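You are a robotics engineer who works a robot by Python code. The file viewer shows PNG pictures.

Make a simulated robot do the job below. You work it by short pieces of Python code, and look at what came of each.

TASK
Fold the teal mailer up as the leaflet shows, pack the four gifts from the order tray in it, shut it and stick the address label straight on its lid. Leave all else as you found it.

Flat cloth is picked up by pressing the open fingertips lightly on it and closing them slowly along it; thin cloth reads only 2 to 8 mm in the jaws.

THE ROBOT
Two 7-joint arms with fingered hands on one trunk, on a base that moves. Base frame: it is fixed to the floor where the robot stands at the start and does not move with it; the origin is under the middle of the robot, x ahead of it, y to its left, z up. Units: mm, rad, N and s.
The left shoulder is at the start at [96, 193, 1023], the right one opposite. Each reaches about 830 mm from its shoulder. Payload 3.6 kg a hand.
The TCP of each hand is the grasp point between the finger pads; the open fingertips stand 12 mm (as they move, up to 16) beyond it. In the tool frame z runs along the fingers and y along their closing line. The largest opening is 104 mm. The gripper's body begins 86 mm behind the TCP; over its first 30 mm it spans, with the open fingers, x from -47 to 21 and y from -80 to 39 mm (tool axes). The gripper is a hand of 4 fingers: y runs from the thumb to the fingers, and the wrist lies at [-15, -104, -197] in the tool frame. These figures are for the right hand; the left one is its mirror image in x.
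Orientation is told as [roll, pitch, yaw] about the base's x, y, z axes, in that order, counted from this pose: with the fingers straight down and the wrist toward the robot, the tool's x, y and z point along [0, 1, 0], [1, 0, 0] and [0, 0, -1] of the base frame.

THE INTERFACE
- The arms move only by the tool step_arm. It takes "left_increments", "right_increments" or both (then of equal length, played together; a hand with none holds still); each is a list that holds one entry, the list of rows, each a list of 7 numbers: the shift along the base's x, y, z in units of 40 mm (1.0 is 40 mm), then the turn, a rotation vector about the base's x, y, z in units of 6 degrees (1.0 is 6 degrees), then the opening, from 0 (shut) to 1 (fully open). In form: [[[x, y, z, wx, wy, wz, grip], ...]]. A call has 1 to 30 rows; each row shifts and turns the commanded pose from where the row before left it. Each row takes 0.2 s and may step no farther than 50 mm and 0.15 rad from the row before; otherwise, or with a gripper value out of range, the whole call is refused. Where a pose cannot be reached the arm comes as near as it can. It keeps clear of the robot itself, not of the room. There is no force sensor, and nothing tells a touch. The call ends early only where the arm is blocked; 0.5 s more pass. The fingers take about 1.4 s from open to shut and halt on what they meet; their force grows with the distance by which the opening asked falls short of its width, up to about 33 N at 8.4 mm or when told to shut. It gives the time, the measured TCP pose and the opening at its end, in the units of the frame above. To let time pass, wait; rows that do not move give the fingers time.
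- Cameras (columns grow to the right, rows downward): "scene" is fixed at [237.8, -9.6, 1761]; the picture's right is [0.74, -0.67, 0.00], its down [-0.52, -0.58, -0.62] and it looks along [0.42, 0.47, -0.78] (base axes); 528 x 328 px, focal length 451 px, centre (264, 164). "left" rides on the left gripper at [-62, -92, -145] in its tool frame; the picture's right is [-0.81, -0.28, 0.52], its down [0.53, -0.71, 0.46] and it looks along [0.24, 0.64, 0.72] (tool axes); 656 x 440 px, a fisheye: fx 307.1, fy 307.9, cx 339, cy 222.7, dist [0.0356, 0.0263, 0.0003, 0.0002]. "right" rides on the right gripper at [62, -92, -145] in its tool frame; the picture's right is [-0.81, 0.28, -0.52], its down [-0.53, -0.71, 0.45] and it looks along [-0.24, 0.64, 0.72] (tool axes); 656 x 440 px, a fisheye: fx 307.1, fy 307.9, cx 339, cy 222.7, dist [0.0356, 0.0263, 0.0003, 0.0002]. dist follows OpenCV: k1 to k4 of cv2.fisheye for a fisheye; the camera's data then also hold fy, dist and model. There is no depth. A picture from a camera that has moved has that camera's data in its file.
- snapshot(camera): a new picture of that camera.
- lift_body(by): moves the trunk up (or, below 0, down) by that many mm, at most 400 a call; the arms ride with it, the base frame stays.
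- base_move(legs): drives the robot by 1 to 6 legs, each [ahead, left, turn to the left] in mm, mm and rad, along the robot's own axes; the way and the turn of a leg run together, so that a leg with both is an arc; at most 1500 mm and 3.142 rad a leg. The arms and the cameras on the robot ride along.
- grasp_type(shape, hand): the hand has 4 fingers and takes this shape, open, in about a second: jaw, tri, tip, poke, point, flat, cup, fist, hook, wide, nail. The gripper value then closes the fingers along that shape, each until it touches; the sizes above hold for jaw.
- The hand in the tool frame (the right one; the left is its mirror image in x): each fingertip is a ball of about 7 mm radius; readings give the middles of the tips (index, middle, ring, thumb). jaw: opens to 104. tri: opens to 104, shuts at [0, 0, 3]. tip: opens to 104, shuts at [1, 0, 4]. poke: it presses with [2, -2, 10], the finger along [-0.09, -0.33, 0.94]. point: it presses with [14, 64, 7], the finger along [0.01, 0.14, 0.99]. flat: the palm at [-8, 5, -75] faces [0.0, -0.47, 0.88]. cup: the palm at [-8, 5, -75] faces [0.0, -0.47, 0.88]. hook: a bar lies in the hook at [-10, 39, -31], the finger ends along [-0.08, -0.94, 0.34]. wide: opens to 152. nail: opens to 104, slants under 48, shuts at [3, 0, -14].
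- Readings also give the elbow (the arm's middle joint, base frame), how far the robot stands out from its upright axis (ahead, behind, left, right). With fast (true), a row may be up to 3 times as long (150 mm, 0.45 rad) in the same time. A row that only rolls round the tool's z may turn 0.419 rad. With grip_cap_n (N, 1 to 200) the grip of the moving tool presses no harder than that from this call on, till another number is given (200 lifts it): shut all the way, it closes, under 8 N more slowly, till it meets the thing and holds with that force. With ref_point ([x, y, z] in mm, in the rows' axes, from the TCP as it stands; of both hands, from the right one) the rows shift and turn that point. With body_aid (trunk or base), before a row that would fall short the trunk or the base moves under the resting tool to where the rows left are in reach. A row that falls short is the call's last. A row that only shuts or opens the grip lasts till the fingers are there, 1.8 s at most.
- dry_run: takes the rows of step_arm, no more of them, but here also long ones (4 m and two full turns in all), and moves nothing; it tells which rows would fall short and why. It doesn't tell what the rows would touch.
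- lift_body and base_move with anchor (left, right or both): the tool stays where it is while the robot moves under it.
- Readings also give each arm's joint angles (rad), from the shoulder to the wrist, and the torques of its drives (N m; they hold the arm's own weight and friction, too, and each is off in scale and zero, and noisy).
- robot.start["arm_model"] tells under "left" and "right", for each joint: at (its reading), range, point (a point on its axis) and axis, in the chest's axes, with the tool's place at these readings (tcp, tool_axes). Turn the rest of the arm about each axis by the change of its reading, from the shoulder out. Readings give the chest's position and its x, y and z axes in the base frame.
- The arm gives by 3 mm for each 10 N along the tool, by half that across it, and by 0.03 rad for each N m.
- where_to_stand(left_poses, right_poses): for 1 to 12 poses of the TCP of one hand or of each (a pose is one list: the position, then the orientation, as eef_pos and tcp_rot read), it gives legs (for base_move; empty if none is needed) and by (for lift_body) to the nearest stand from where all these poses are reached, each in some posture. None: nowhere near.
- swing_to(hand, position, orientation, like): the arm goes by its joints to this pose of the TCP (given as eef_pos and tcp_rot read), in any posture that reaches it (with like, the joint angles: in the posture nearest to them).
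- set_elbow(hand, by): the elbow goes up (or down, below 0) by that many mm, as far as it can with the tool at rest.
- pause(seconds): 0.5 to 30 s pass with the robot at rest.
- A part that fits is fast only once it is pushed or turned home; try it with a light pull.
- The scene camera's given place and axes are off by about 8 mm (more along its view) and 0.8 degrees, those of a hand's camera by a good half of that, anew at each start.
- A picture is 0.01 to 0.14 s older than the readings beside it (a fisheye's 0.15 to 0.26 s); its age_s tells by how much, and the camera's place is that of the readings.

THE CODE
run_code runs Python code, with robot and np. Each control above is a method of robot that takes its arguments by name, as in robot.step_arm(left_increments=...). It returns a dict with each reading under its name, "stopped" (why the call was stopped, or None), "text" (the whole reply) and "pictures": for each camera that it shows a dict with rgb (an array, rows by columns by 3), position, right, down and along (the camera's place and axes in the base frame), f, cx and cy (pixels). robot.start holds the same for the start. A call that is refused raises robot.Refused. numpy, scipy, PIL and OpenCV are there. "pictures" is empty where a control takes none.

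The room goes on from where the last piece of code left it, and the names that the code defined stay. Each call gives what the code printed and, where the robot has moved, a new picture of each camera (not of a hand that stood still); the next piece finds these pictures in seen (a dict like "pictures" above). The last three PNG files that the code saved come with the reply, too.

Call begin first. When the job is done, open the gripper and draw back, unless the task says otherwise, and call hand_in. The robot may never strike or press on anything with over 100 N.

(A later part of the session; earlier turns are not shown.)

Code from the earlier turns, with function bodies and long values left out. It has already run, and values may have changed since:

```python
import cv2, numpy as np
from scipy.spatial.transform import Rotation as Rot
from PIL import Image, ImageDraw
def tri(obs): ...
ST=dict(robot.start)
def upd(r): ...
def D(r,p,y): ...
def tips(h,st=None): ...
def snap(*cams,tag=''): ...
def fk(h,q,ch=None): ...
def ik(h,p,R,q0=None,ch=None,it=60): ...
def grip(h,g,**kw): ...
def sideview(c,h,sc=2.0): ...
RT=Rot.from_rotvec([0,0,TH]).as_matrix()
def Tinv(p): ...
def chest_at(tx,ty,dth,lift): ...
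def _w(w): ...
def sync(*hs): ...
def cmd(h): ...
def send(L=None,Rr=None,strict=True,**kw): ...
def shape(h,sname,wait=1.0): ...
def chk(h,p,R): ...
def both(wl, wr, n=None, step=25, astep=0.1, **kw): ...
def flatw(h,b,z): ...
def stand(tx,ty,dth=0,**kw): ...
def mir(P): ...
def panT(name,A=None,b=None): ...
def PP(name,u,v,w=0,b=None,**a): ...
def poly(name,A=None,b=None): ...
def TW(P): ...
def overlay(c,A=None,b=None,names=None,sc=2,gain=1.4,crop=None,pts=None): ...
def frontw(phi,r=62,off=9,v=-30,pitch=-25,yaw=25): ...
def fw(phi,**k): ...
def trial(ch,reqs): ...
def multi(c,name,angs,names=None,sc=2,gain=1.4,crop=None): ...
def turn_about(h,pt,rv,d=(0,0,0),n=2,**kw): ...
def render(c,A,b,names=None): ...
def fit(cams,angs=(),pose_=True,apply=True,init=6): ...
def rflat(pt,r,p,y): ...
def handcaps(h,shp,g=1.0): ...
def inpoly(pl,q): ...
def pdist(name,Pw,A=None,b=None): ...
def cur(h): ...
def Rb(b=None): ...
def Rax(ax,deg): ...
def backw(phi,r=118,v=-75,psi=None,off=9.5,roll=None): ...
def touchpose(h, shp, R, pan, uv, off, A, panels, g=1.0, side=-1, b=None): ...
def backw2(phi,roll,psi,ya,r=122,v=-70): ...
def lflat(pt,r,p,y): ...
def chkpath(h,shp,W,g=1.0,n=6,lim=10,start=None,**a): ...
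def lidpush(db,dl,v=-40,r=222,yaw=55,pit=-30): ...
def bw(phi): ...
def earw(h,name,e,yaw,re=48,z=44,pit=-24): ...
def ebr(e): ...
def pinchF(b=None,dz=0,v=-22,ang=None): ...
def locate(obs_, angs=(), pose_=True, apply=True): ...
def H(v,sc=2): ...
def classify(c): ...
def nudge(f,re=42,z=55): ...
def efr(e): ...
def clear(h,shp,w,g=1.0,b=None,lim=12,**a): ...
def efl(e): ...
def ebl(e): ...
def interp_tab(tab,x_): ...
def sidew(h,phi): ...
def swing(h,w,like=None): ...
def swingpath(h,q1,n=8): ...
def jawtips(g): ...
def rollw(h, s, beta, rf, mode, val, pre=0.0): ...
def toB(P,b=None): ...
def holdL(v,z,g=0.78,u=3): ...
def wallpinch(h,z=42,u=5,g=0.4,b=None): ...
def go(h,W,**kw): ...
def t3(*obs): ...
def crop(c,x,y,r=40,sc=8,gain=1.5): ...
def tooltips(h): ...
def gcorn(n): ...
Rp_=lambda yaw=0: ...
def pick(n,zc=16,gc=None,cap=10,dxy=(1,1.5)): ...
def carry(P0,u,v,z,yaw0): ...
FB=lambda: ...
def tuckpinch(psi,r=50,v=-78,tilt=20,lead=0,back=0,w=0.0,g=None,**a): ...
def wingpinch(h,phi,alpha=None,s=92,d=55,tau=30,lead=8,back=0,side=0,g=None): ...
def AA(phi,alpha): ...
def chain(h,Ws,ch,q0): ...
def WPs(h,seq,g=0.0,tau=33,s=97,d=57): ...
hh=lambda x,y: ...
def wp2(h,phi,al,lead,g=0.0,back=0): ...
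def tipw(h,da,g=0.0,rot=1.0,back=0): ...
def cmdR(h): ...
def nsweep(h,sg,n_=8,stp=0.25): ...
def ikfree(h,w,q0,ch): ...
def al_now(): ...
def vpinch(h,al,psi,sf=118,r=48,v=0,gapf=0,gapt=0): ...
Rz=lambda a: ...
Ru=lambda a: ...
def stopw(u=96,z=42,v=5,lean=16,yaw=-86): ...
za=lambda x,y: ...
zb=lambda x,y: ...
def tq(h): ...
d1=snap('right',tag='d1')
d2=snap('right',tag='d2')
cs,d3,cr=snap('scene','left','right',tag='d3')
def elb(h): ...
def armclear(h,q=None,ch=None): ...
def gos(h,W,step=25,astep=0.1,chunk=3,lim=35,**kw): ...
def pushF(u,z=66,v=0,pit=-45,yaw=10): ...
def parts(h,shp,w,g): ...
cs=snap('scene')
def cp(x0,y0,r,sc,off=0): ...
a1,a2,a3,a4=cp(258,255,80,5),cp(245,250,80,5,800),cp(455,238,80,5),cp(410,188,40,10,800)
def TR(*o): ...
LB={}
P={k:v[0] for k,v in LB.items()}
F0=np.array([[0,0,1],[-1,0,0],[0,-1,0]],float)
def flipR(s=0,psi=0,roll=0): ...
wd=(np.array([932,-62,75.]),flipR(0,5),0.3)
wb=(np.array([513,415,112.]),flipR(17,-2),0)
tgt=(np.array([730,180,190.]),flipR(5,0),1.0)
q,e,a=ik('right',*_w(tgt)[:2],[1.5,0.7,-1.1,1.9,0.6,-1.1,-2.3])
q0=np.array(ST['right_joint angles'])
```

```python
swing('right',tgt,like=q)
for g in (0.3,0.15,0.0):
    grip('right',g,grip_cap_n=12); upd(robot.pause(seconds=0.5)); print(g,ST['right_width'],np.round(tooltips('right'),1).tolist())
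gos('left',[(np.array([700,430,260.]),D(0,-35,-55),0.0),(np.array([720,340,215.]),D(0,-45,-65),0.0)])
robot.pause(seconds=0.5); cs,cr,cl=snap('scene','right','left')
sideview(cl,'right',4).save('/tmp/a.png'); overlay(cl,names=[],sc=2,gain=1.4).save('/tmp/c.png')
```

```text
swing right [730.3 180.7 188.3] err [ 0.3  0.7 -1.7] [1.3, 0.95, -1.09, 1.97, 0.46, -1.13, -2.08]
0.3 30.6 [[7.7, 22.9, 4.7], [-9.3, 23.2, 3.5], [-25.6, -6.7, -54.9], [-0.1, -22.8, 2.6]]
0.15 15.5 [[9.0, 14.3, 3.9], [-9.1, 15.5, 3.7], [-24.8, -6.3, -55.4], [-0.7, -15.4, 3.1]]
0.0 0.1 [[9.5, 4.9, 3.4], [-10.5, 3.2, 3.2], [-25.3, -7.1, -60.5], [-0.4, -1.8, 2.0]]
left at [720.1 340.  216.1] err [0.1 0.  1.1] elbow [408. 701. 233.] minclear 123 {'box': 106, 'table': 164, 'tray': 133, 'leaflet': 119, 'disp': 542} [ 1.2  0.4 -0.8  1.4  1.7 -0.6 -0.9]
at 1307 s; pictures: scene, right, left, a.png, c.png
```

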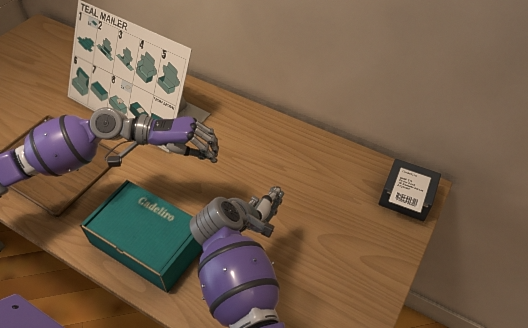

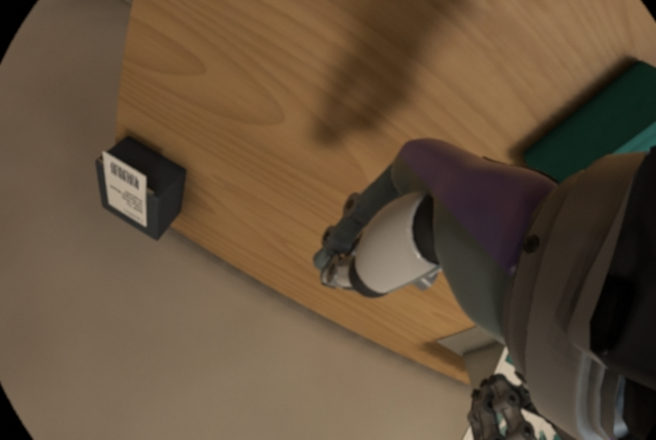

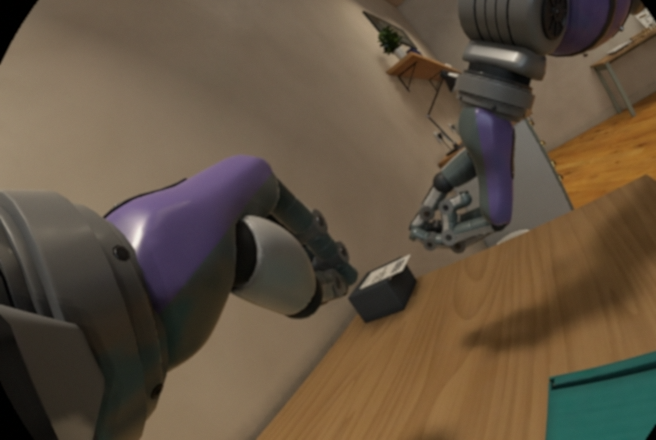

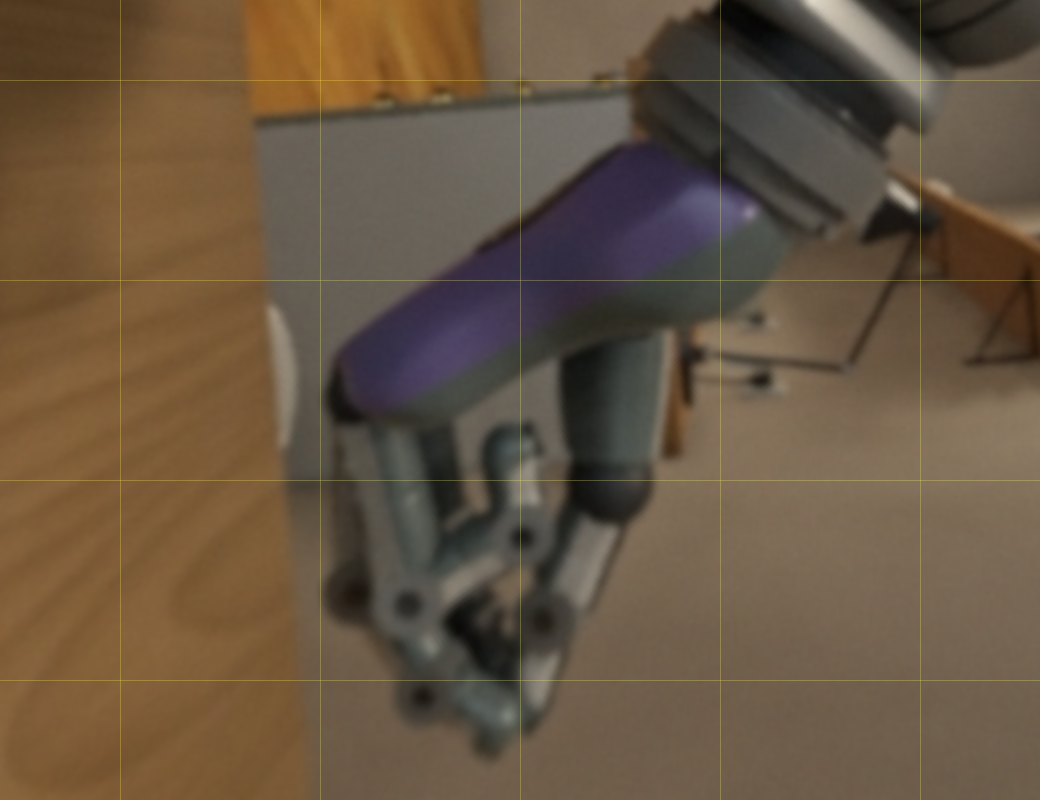

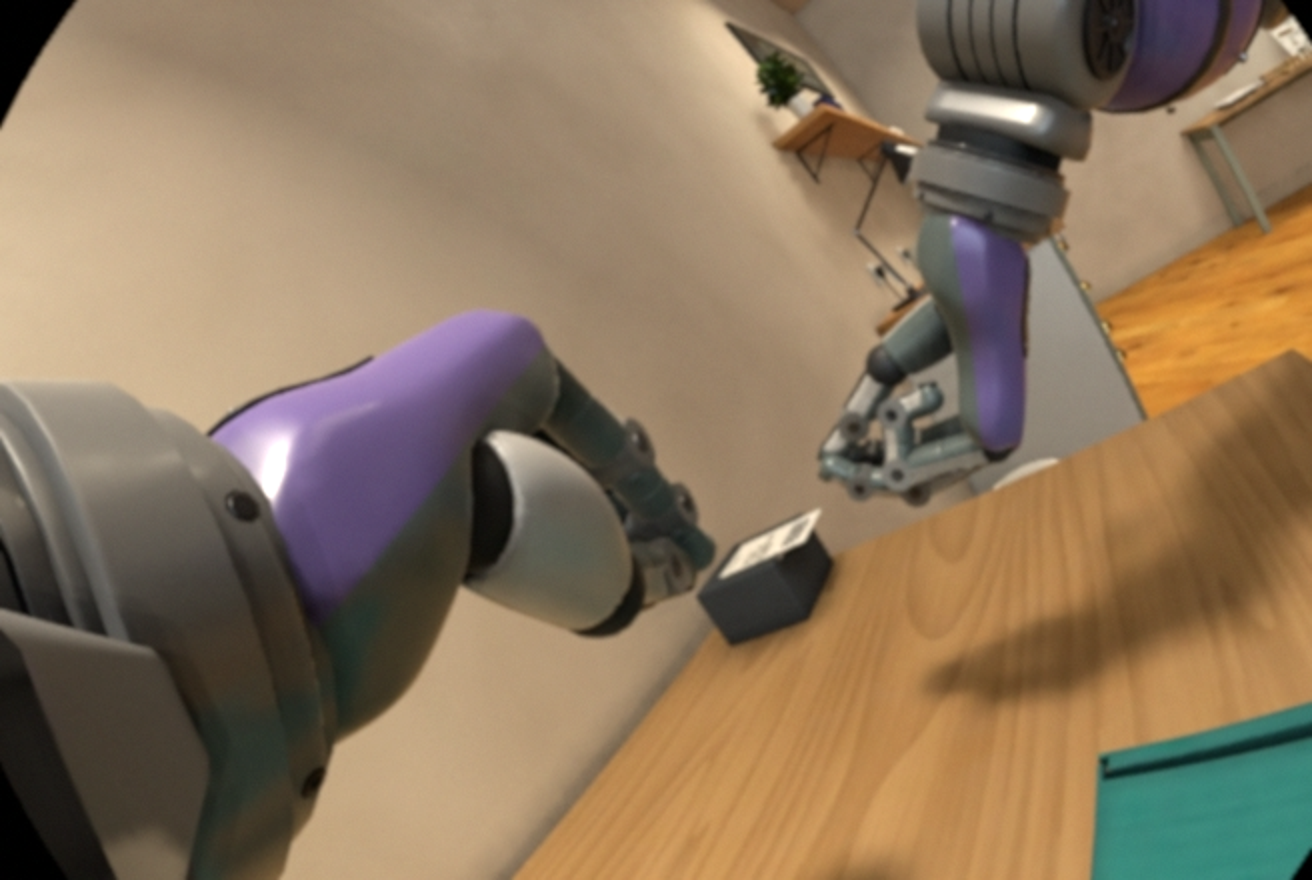

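```python
gos('left',[(np.array([700,430,270.]),D(0,-35,-50),0.0),(np.array([680,620,330.]),D(0,-25,-15),0.0)])
grip('right',0.35)
gos('right',[(np.array([730,200,240.]),flipR(5,0),0.35)])
stand(120,135,0); stand(142,135,0)
r=upd(robot.lift_body(by=-70)); sync('left','right')
print(cur('left')[0],cur('right')[0],armclear('left'),armclear('right'),Tinv(np.array(ST['chest position'])))
LC=np.array([920,-63.2,74.6]); LPSI=5.2
def atlab(d,dz=0,dv=0,s=0,g=0.35): 
    e=np.array([np.cos(np.radians(LPSI)),np.sin(np.radians(LPSI)),0]); n=np.array([-e[1],e[0],0])
    return (LC+e*d+n*dv+[0,0,dz],flipR(s,LPSI),g)
gos('right',[atlab(-90,50),atlab(-55,3)],step=20)
robot.pause(seconds=0.6); g1=snap('right',tag='g1')
overlay(g1,names=[],sc=2,gain=1.3,pts=[v[0] for v in LB.values()]).save('/tmp/b.png')
```

```text
left at [681.7 619.3 330.2] err [ 1.7 -0.7  0.2] elbow [332. 864. 331.] minclear 106 {'box': 314, 'table': 273, 'tray': 271, 'leaflet': 232, 'disp': 798} [ 1.3  1.  -0.6  2.1  0.8 -1.2  0.6]
right at [729.9 202.3 238.6] err [-0.1  2.3 -1.4] elbow [365.  -8. 324.] minclear 167 {'box': 204, 'table': 256, 'tray': 494, 'leaflet': 373, 'disp': 440} [ 1.4  0.9 -1.1  2.   0.6 -1.3 -2.1]
base [73.1, 163.5, 0.276] [626.0, 260.0, 527.0, 496.0]
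base [97.1, 169.7, 0.28] [626.0, 260.0, 527.0, 496.0]
[700.9 342.  262.3] [750.3 -75.  170.4] {'box': 102, 'table': 164, 'tray': 186, 'leaflet': 250, 'disp': 559} {'box': 357, 'table': 194, 'tray': 720, 'leaflet': 616, 'disp': 343} [199.9 136.5 366.1]
right at [867.3 -69.1  77.3] err [ 2.1 -1.  -0.3] elbow [ 429. -227.  198.] minclear 147 {'box': 337, 'table': 100, 'tray': 703, 'leaflet': 597, 'disp': 200} [ 1.4  0.7 -1.1  1.5  0.4 -0.8 -2.3]
at 1323 s; pictures: scene, right, left, b.png
```

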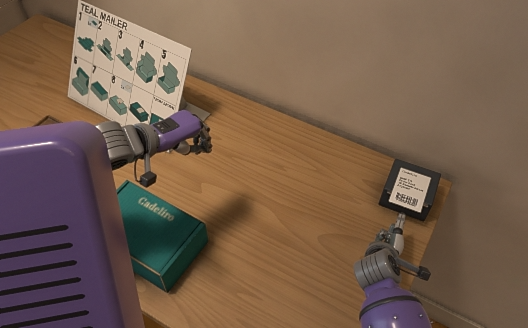

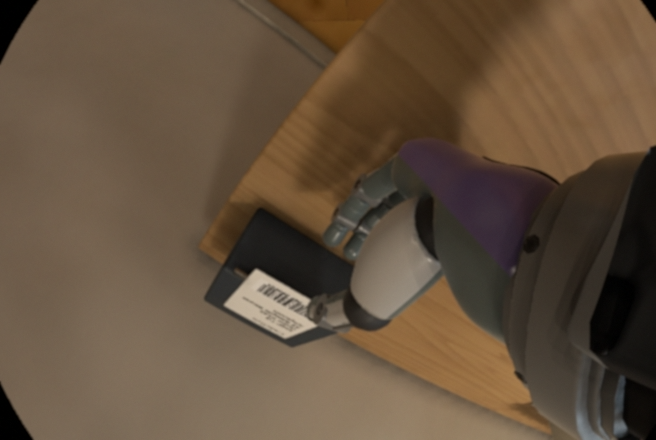

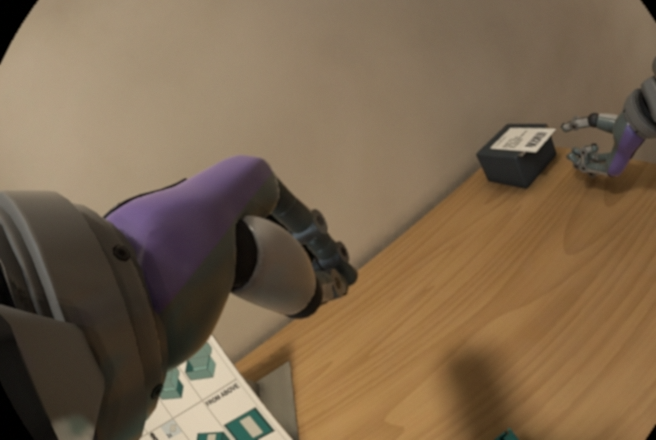

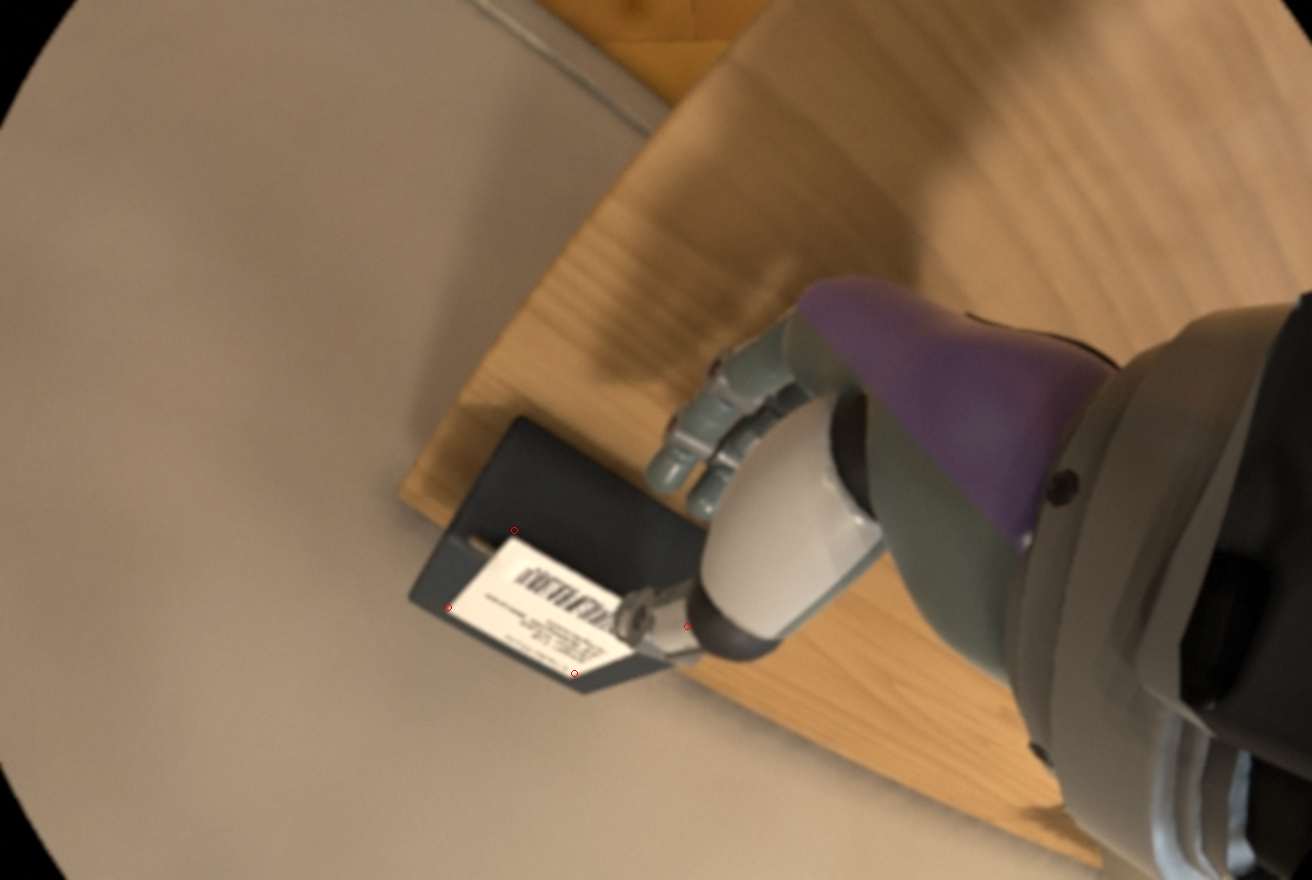

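```python
LC[2]=75.5
go('right',[atlab(-20,0,g=0.3)],step=10); robot.pause(seconds=0.5); g2=snap('right',tag='g2')
go('right',[atlab(4.5,0,g=0.3)],step=5); upd(robot.pause(seconds=0.6)); g3,cl,cs=snap('right','left','scene',tag='g3')
print(cur('right')[0]-cmd('right')[0],Tinv(tips('right')))
pts=[v[0] for v in LB.values()]
ims=[overlay(c,names=[],sc=4,gain=1.3,pts=pts,crop=(170,190,400,370)) for c in (g2,g3)]
I=Image.new('RGB',(ims[0].width*2,ims[0].height)); [I.paste(m,(i*m.width,0)) for i,m in enumerate(ims)]; I.save('/tmp/b.png')
I=Image.new('RGB',(1600,800)); I.paste(crop(cl,550,150,50,8,1.4),(0,0)); I.paste(crop(cs,405,205,40,10,1.2),(800,0)); I.save('/tmp/c.png')
```

```text
right at [901.4 -65.7  75.9] err [ 1.4 -0.6  0.4] aerr 0.4 w 32.8
right at [926.2 -63.8  74.7] err [ 1.8 -1.  -0.8] aerr 0.2 w 32.8
code246:4: UserWarning: Gimbal lock detected. Setting third angle to zero since it is not possible to uniquely determine all angles.
  print(cur('right')[0]-cmd('right')[0],Tinv(tips('right')))
[ 1.6 -1.  -0.8] [[932.2 -72.8  52.4]
 [929.2 -54.4  51. ]
 [868.9 -43.9  81.8]
 [928.9 -62.9  99.2]]
at 1327 s; pictures: scene, right, b.png, c.png
```

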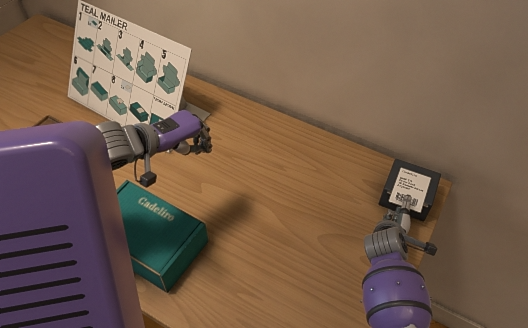

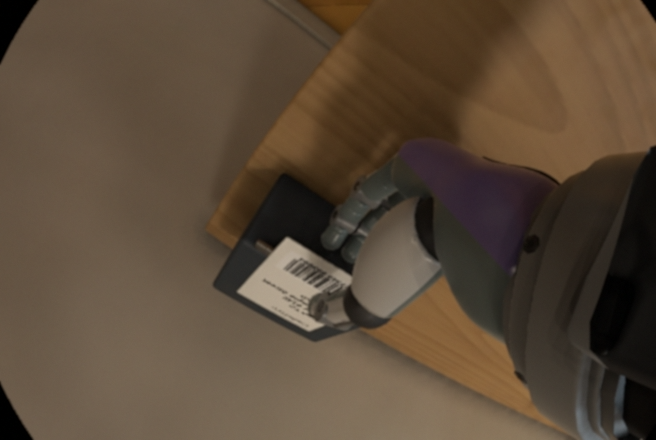

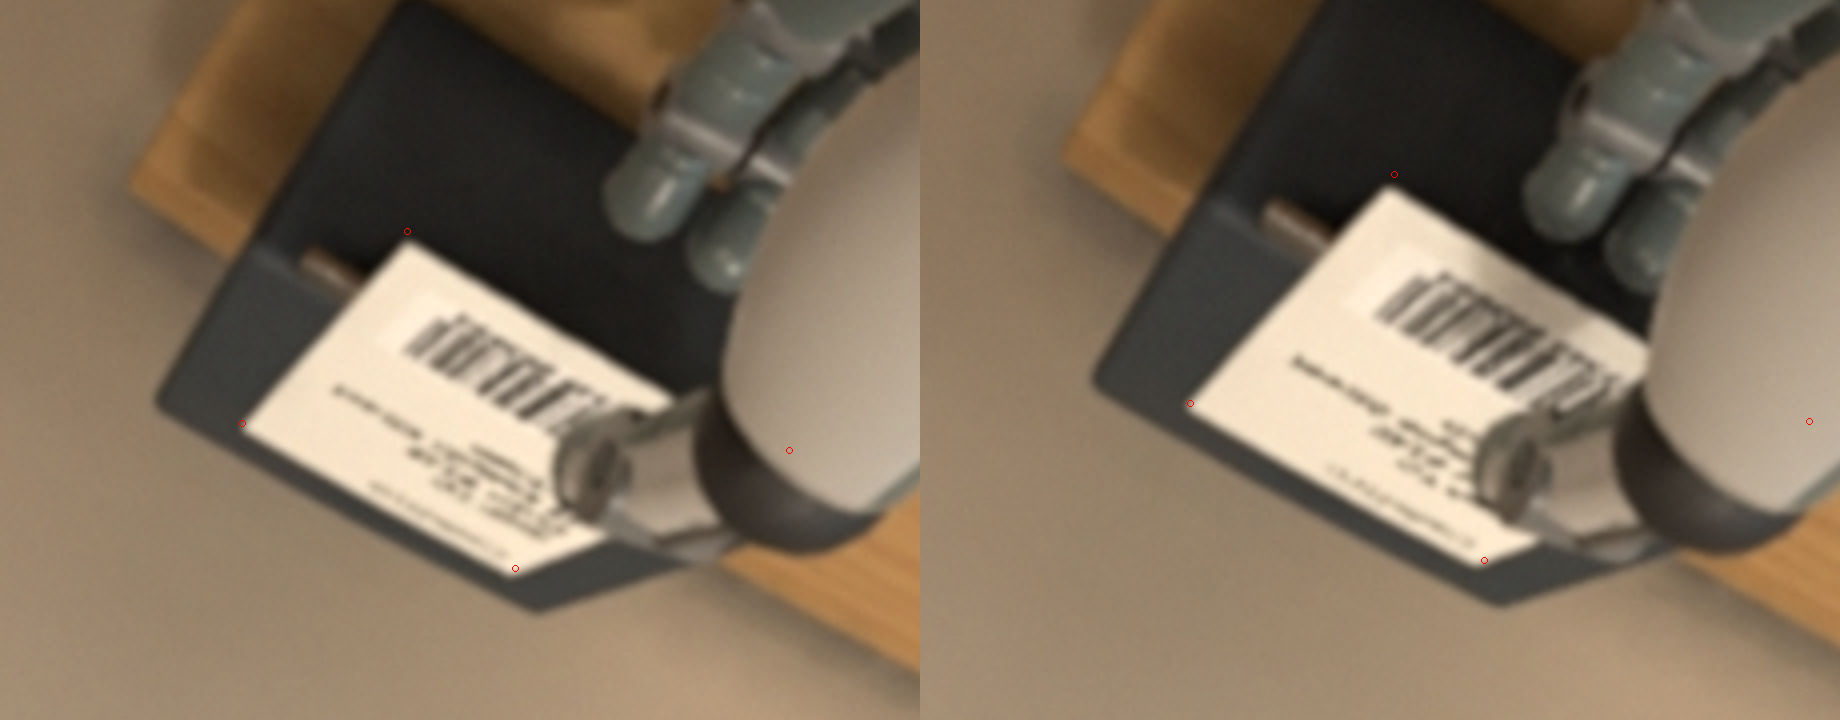

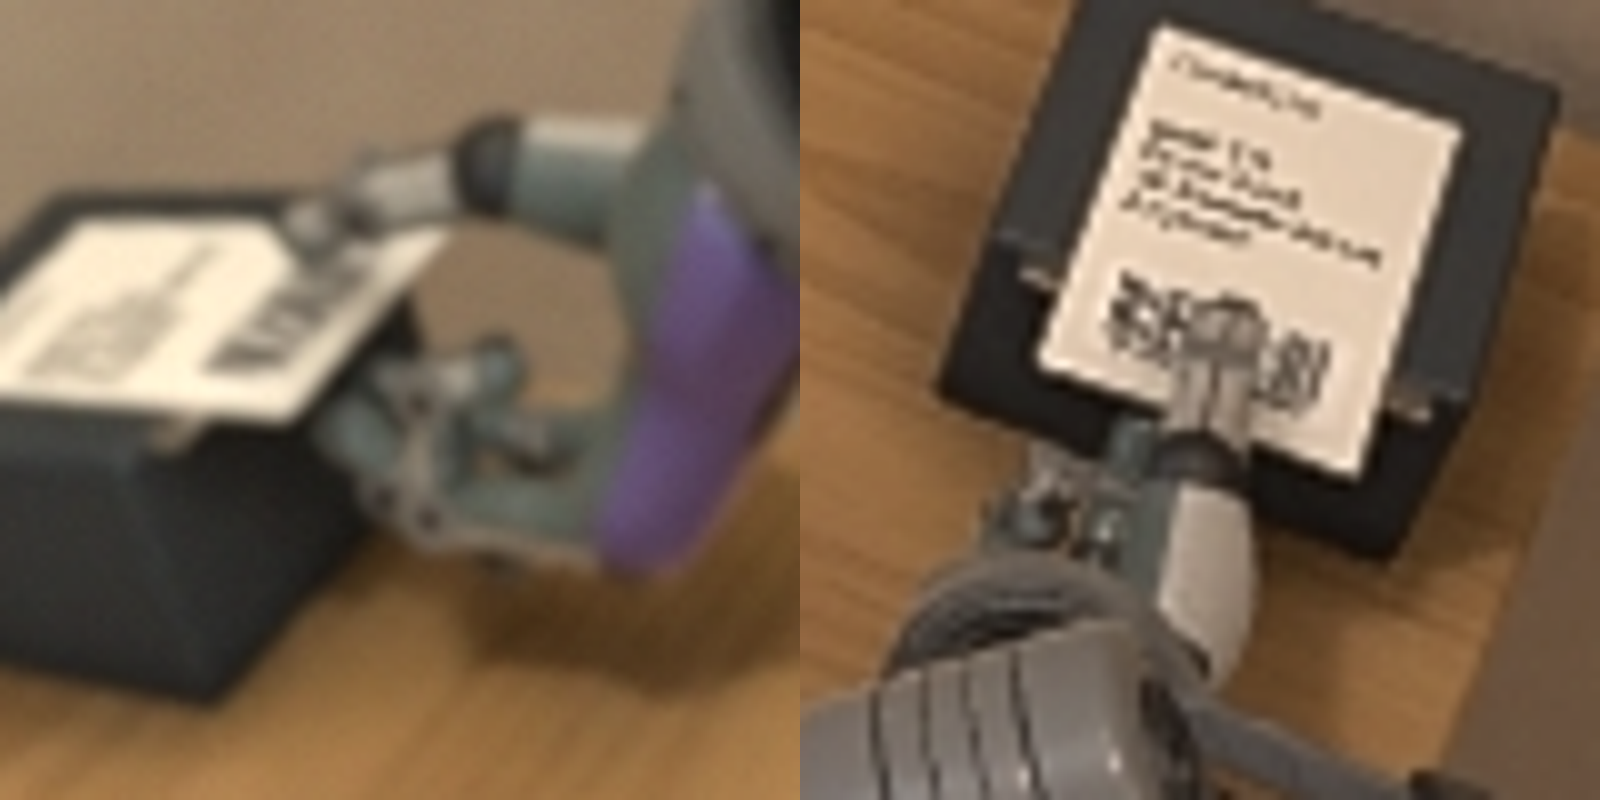

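```python
import warnings; warnings.filterwarnings('ignore')
go('right',[atlab(6,1.2,0.8,g=0.3)],step=5)
send(None,[[0,0,0,0,0,0,g] for g in (0.24,0.18,0.13,0.09,0.06,0.03,0.0)],grip_cap_n=10)
upd(robot.pause(seconds=1.0)); g4,cl,cs=snap('right','left','scene',tag='g4')
print(ST['right_width'],cur('right')[0]-cmdR('right')[0],np.round(tooltips('right'),1),Tinv(tips('right')))
ims=[overlay(c,names=[],sc=4,gain=1.3,pts=pts,crop=(170,190,400,370)) for c in (g3,g4)]
I=Image.new('RGB',(ims[0].width*2,ims[0].height)); [I.paste(m,(i*m.width,0)) for i,m in enumerate(ims)]; I.save('/tmp/b.png')
I=Image.new('RGB',(1600,800)); I.paste(crop(cl,540,150,50,8,1.4),(0,0)); I.paste(crop(cs,405,205,40,10,1.2),(800,0)); I.save('/tmp/c.png')
```

```text
right at [927.2 -60.5  75.5] err [ 1.3  1.4 -1.2] aerr 0.1 w 32.8
0.0 [ 1.1  1.2 -1.2] [[  9.4   4.1   4.4]
 [ -9.2   4.8   2.9]
 [-26.   -5.3 -65.5]
 [ -0.1  -6.8   2. ]] [[932.3 -69.6  71.4]
 [929.1 -51.2  70.7]
 [859.4 -40.9  80.7]
 [929.  -60.4  82.3]]
at 1332 s; pictures: scene, right, b.png, c.png
```

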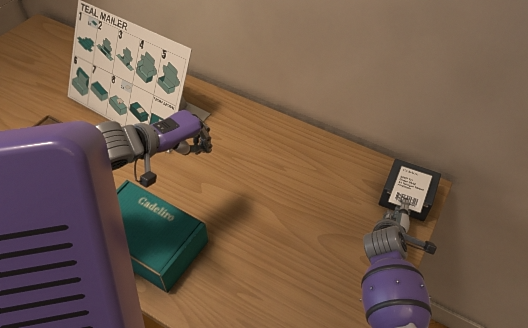

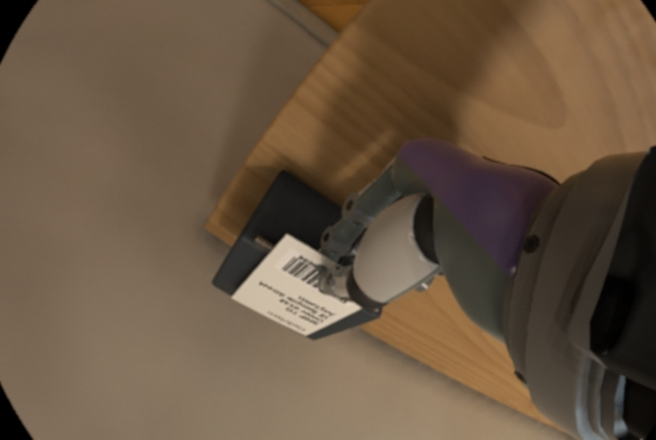

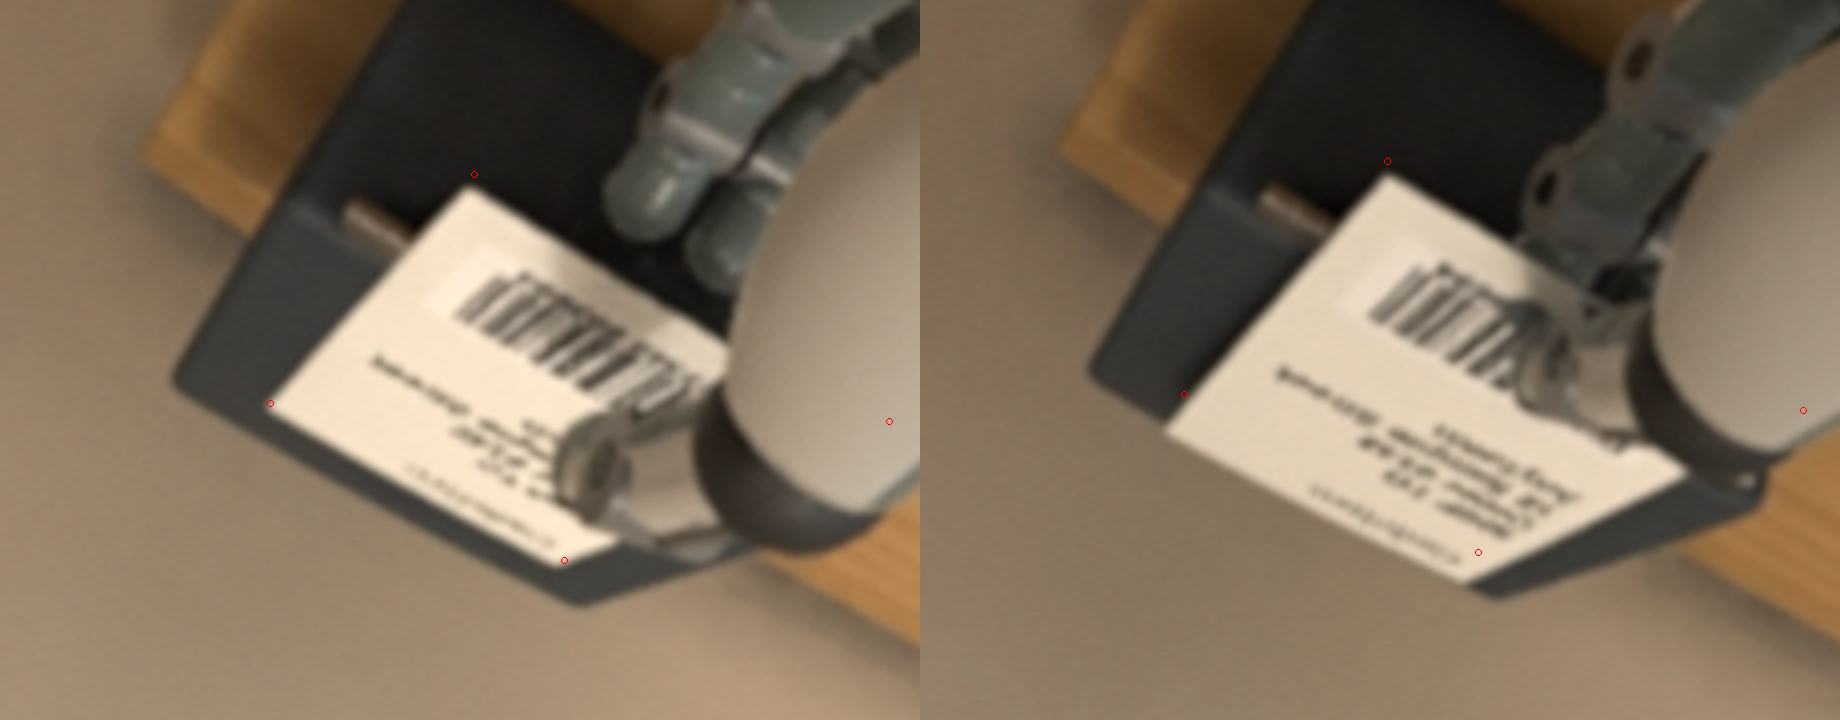

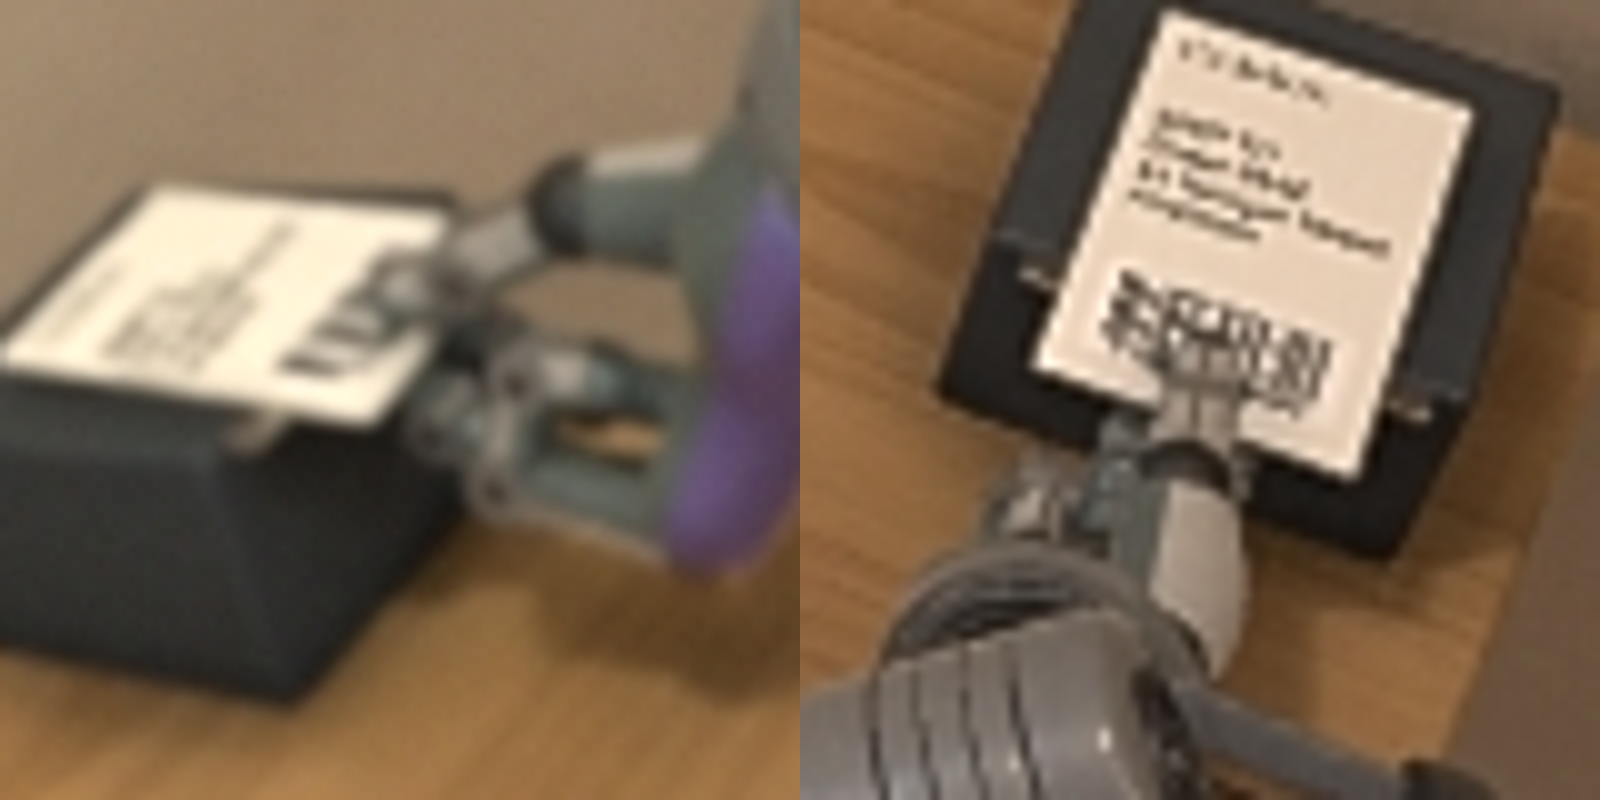

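```python
go('right',[atlab(0,8,0.8,g=0),atlab(-30,35,0.8,g=0)],step=5)
gos('right',[atlab(-140,100,0.8,s=5,g=0)],step=15)
upd(robot.pause(seconds=0.6)); g5,cl,cs=snap('right','left','scene',tag='g5')
print(ST['right_width'],np.round(tooltips('right'),1))
overlay(g5,names=[],sc=5,gain=1.3,crop=(190,200,400,370)).save('/tmp/b.png'); overlay(cl,names=[],sc=2,gain=1.4).save('/tmp/c.png')
```

```text
right at [891.3 -65.6 109.2] err [ 1.2 -0.5 -1.3] aerr 0.0 w 0.0
right at [780.8 -76.3 174.4] err [ 0.3 -1.2 -1.1] elbow [ 398. -289.  248.] minclear 132 {'box': 372, 'table': 206, 'tray': 736, 'leaflet': 622, 'disp': 319} [ 1.5  0.9 -1.   2.   0.6 -1.2 -2.2]
0.0 [[  8.7   4.1   3.2]
 [ -9.2   4.8   2.9]
 [-24.3  -5.  -66.3]
 [ -0.1  -6.8   2. ]]
at 1339 s; pictures: scene, right, b.png, c.png
```

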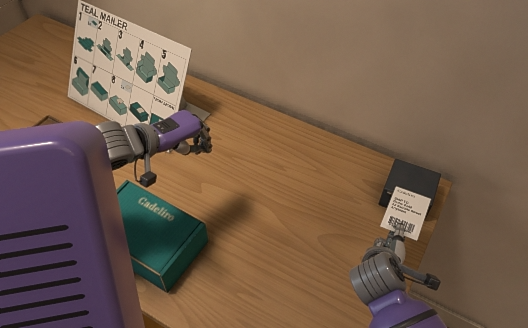

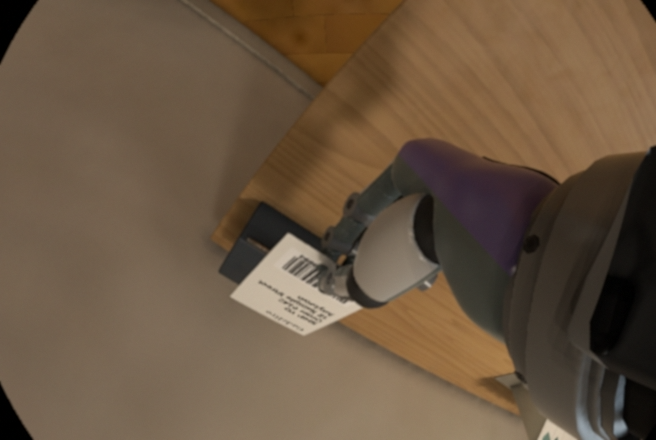

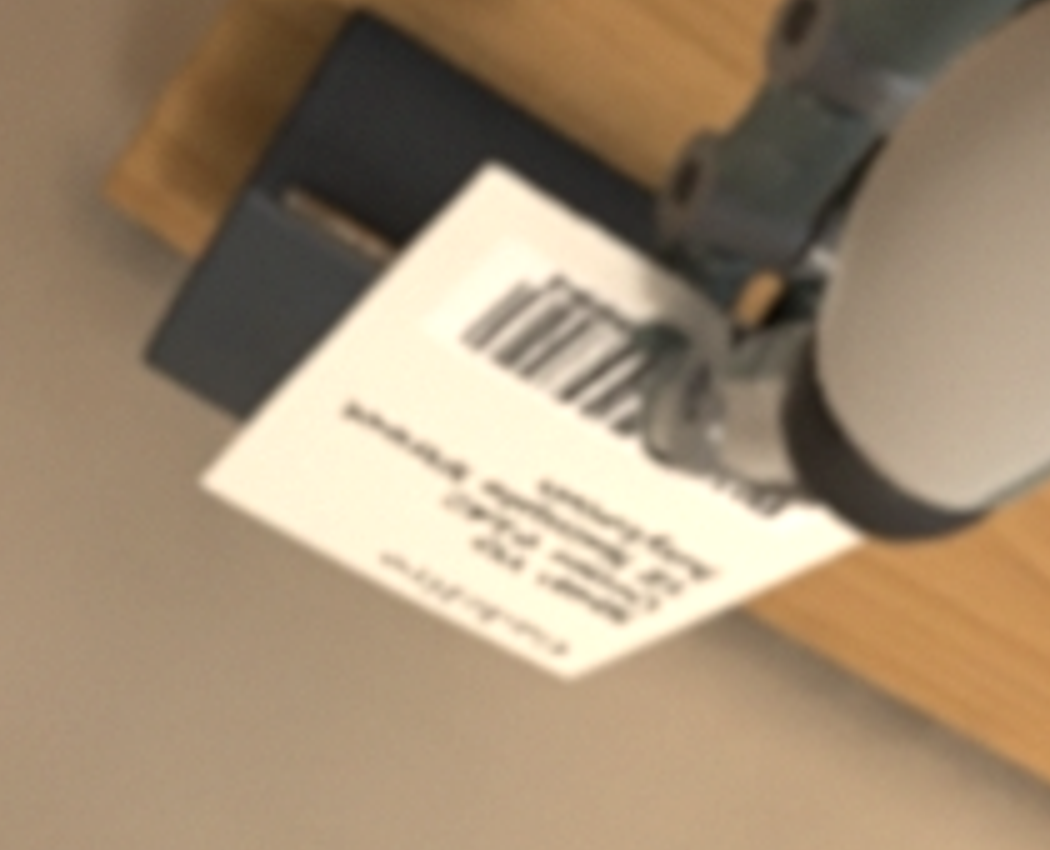

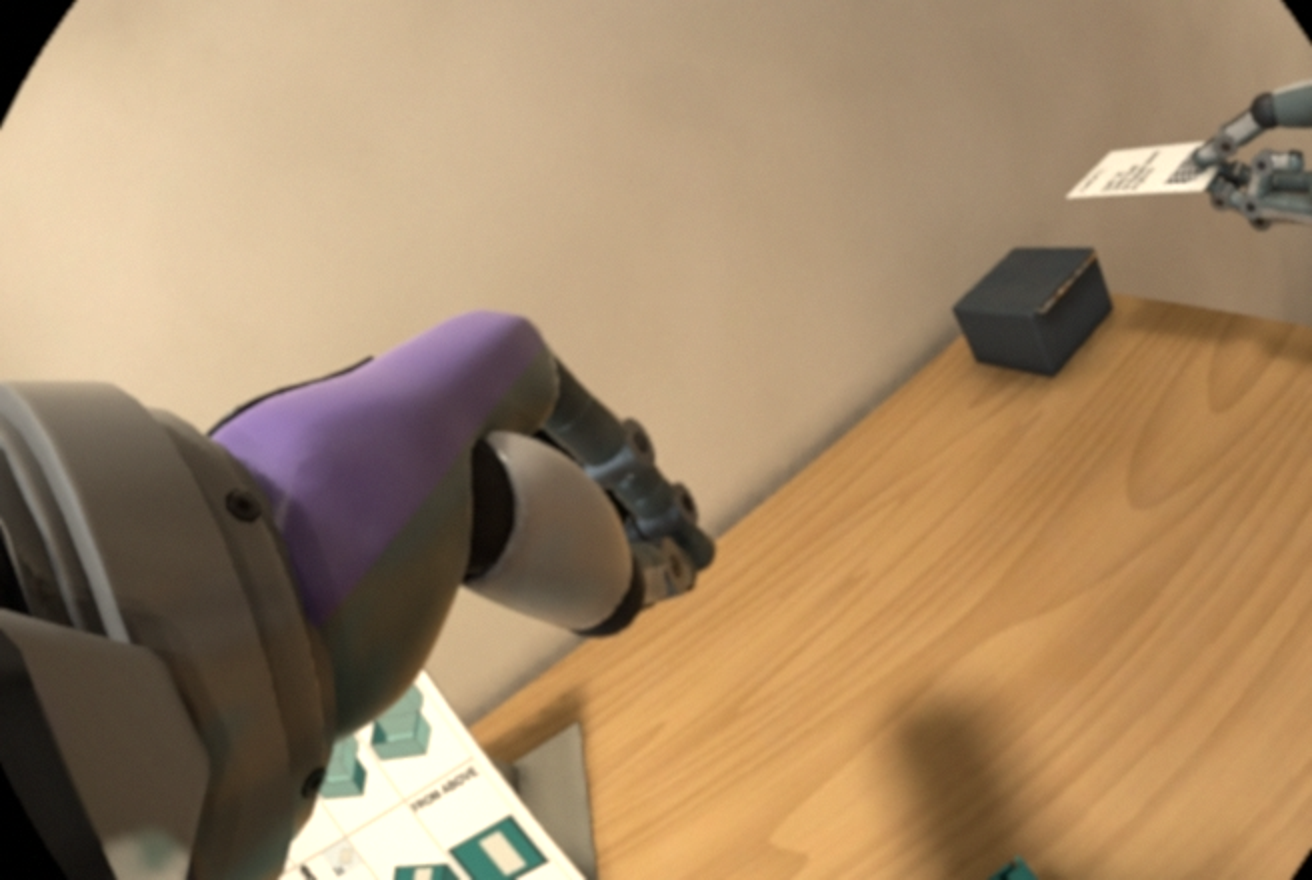

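```python
gos('right',[(np.array([740,-50,170.]),flipR(8,3),0.0)],step=15)
r=upd(robot.lift_body(by=70)); sync('left','right')
stand(100,135,0); stand(100,425,0)
print(cur('left')[0],cur('right')[0],armclear('left'),armclear('right'),Tinv(np.array(ST['chest position'])))
gos('right',[(np.array([660,300,215.]),flipR(15,0),0.0)],step=15)
upd(robot.pause(seconds=0.6)); g6,cl,cs=snap('right','left','scene',tag='g6')
print(ST['right_width'],np.round(tooltips('right'),1))
overlay(g6,names=[],sc=2,gain=1.3).save('/tmp/b.png'); overlay(cl,names=[],sc=2,gain=1.4).save('/tmp/c.png')
```

```text
right at [740.  -50.2 168.7] err [ 0.  -0.2 -1.3] elbow [ 404. -282.  242.] minclear 206 {'box': 342, 'table': 198, 'tray': 704, 'leaflet': 601, 'disp': 351} [ 1.5  0.9 -1.   2.1  0.6 -1.4 -2.1]
base [61.1, 155.7, 0.281] [614.0, 260.0, 498.0, 486.0]
base [-24.2, 438.0, 0.285] [615.0, 260.0, 498.0, 487.0]
[658.7 631.8 330.3] [699.4 240.3 237.9] {'box': 294, 'table': 236, 'tray': 242, 'leaflet': 252, 'disp': 819} {'box': 201, 'table': 256, 'tray': 472, 'leaflet': 364, 'disp': 478} [140.8 427.  439.1]
right at [658.9 298.4 217.5] err [-1.1 -1.6  2.5] elbow [383.  56. 300.] minclear 188 {'box': 189, 'table': 233, 'tray': 416, 'leaflet': 333, 'disp': 511} [ 1.4  0.7 -1.1  2.1  0.6 -1.6 -2. ]
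0.0 [[  8.2   3.6   3.6]
 [ -9.1   4.9   2.3]
 [-24.3  -5.  -66.3]
 [ -0.1  -6.8   2. ]]
at 1349 s; pictures: scene, right, left, b.png, c.png
```

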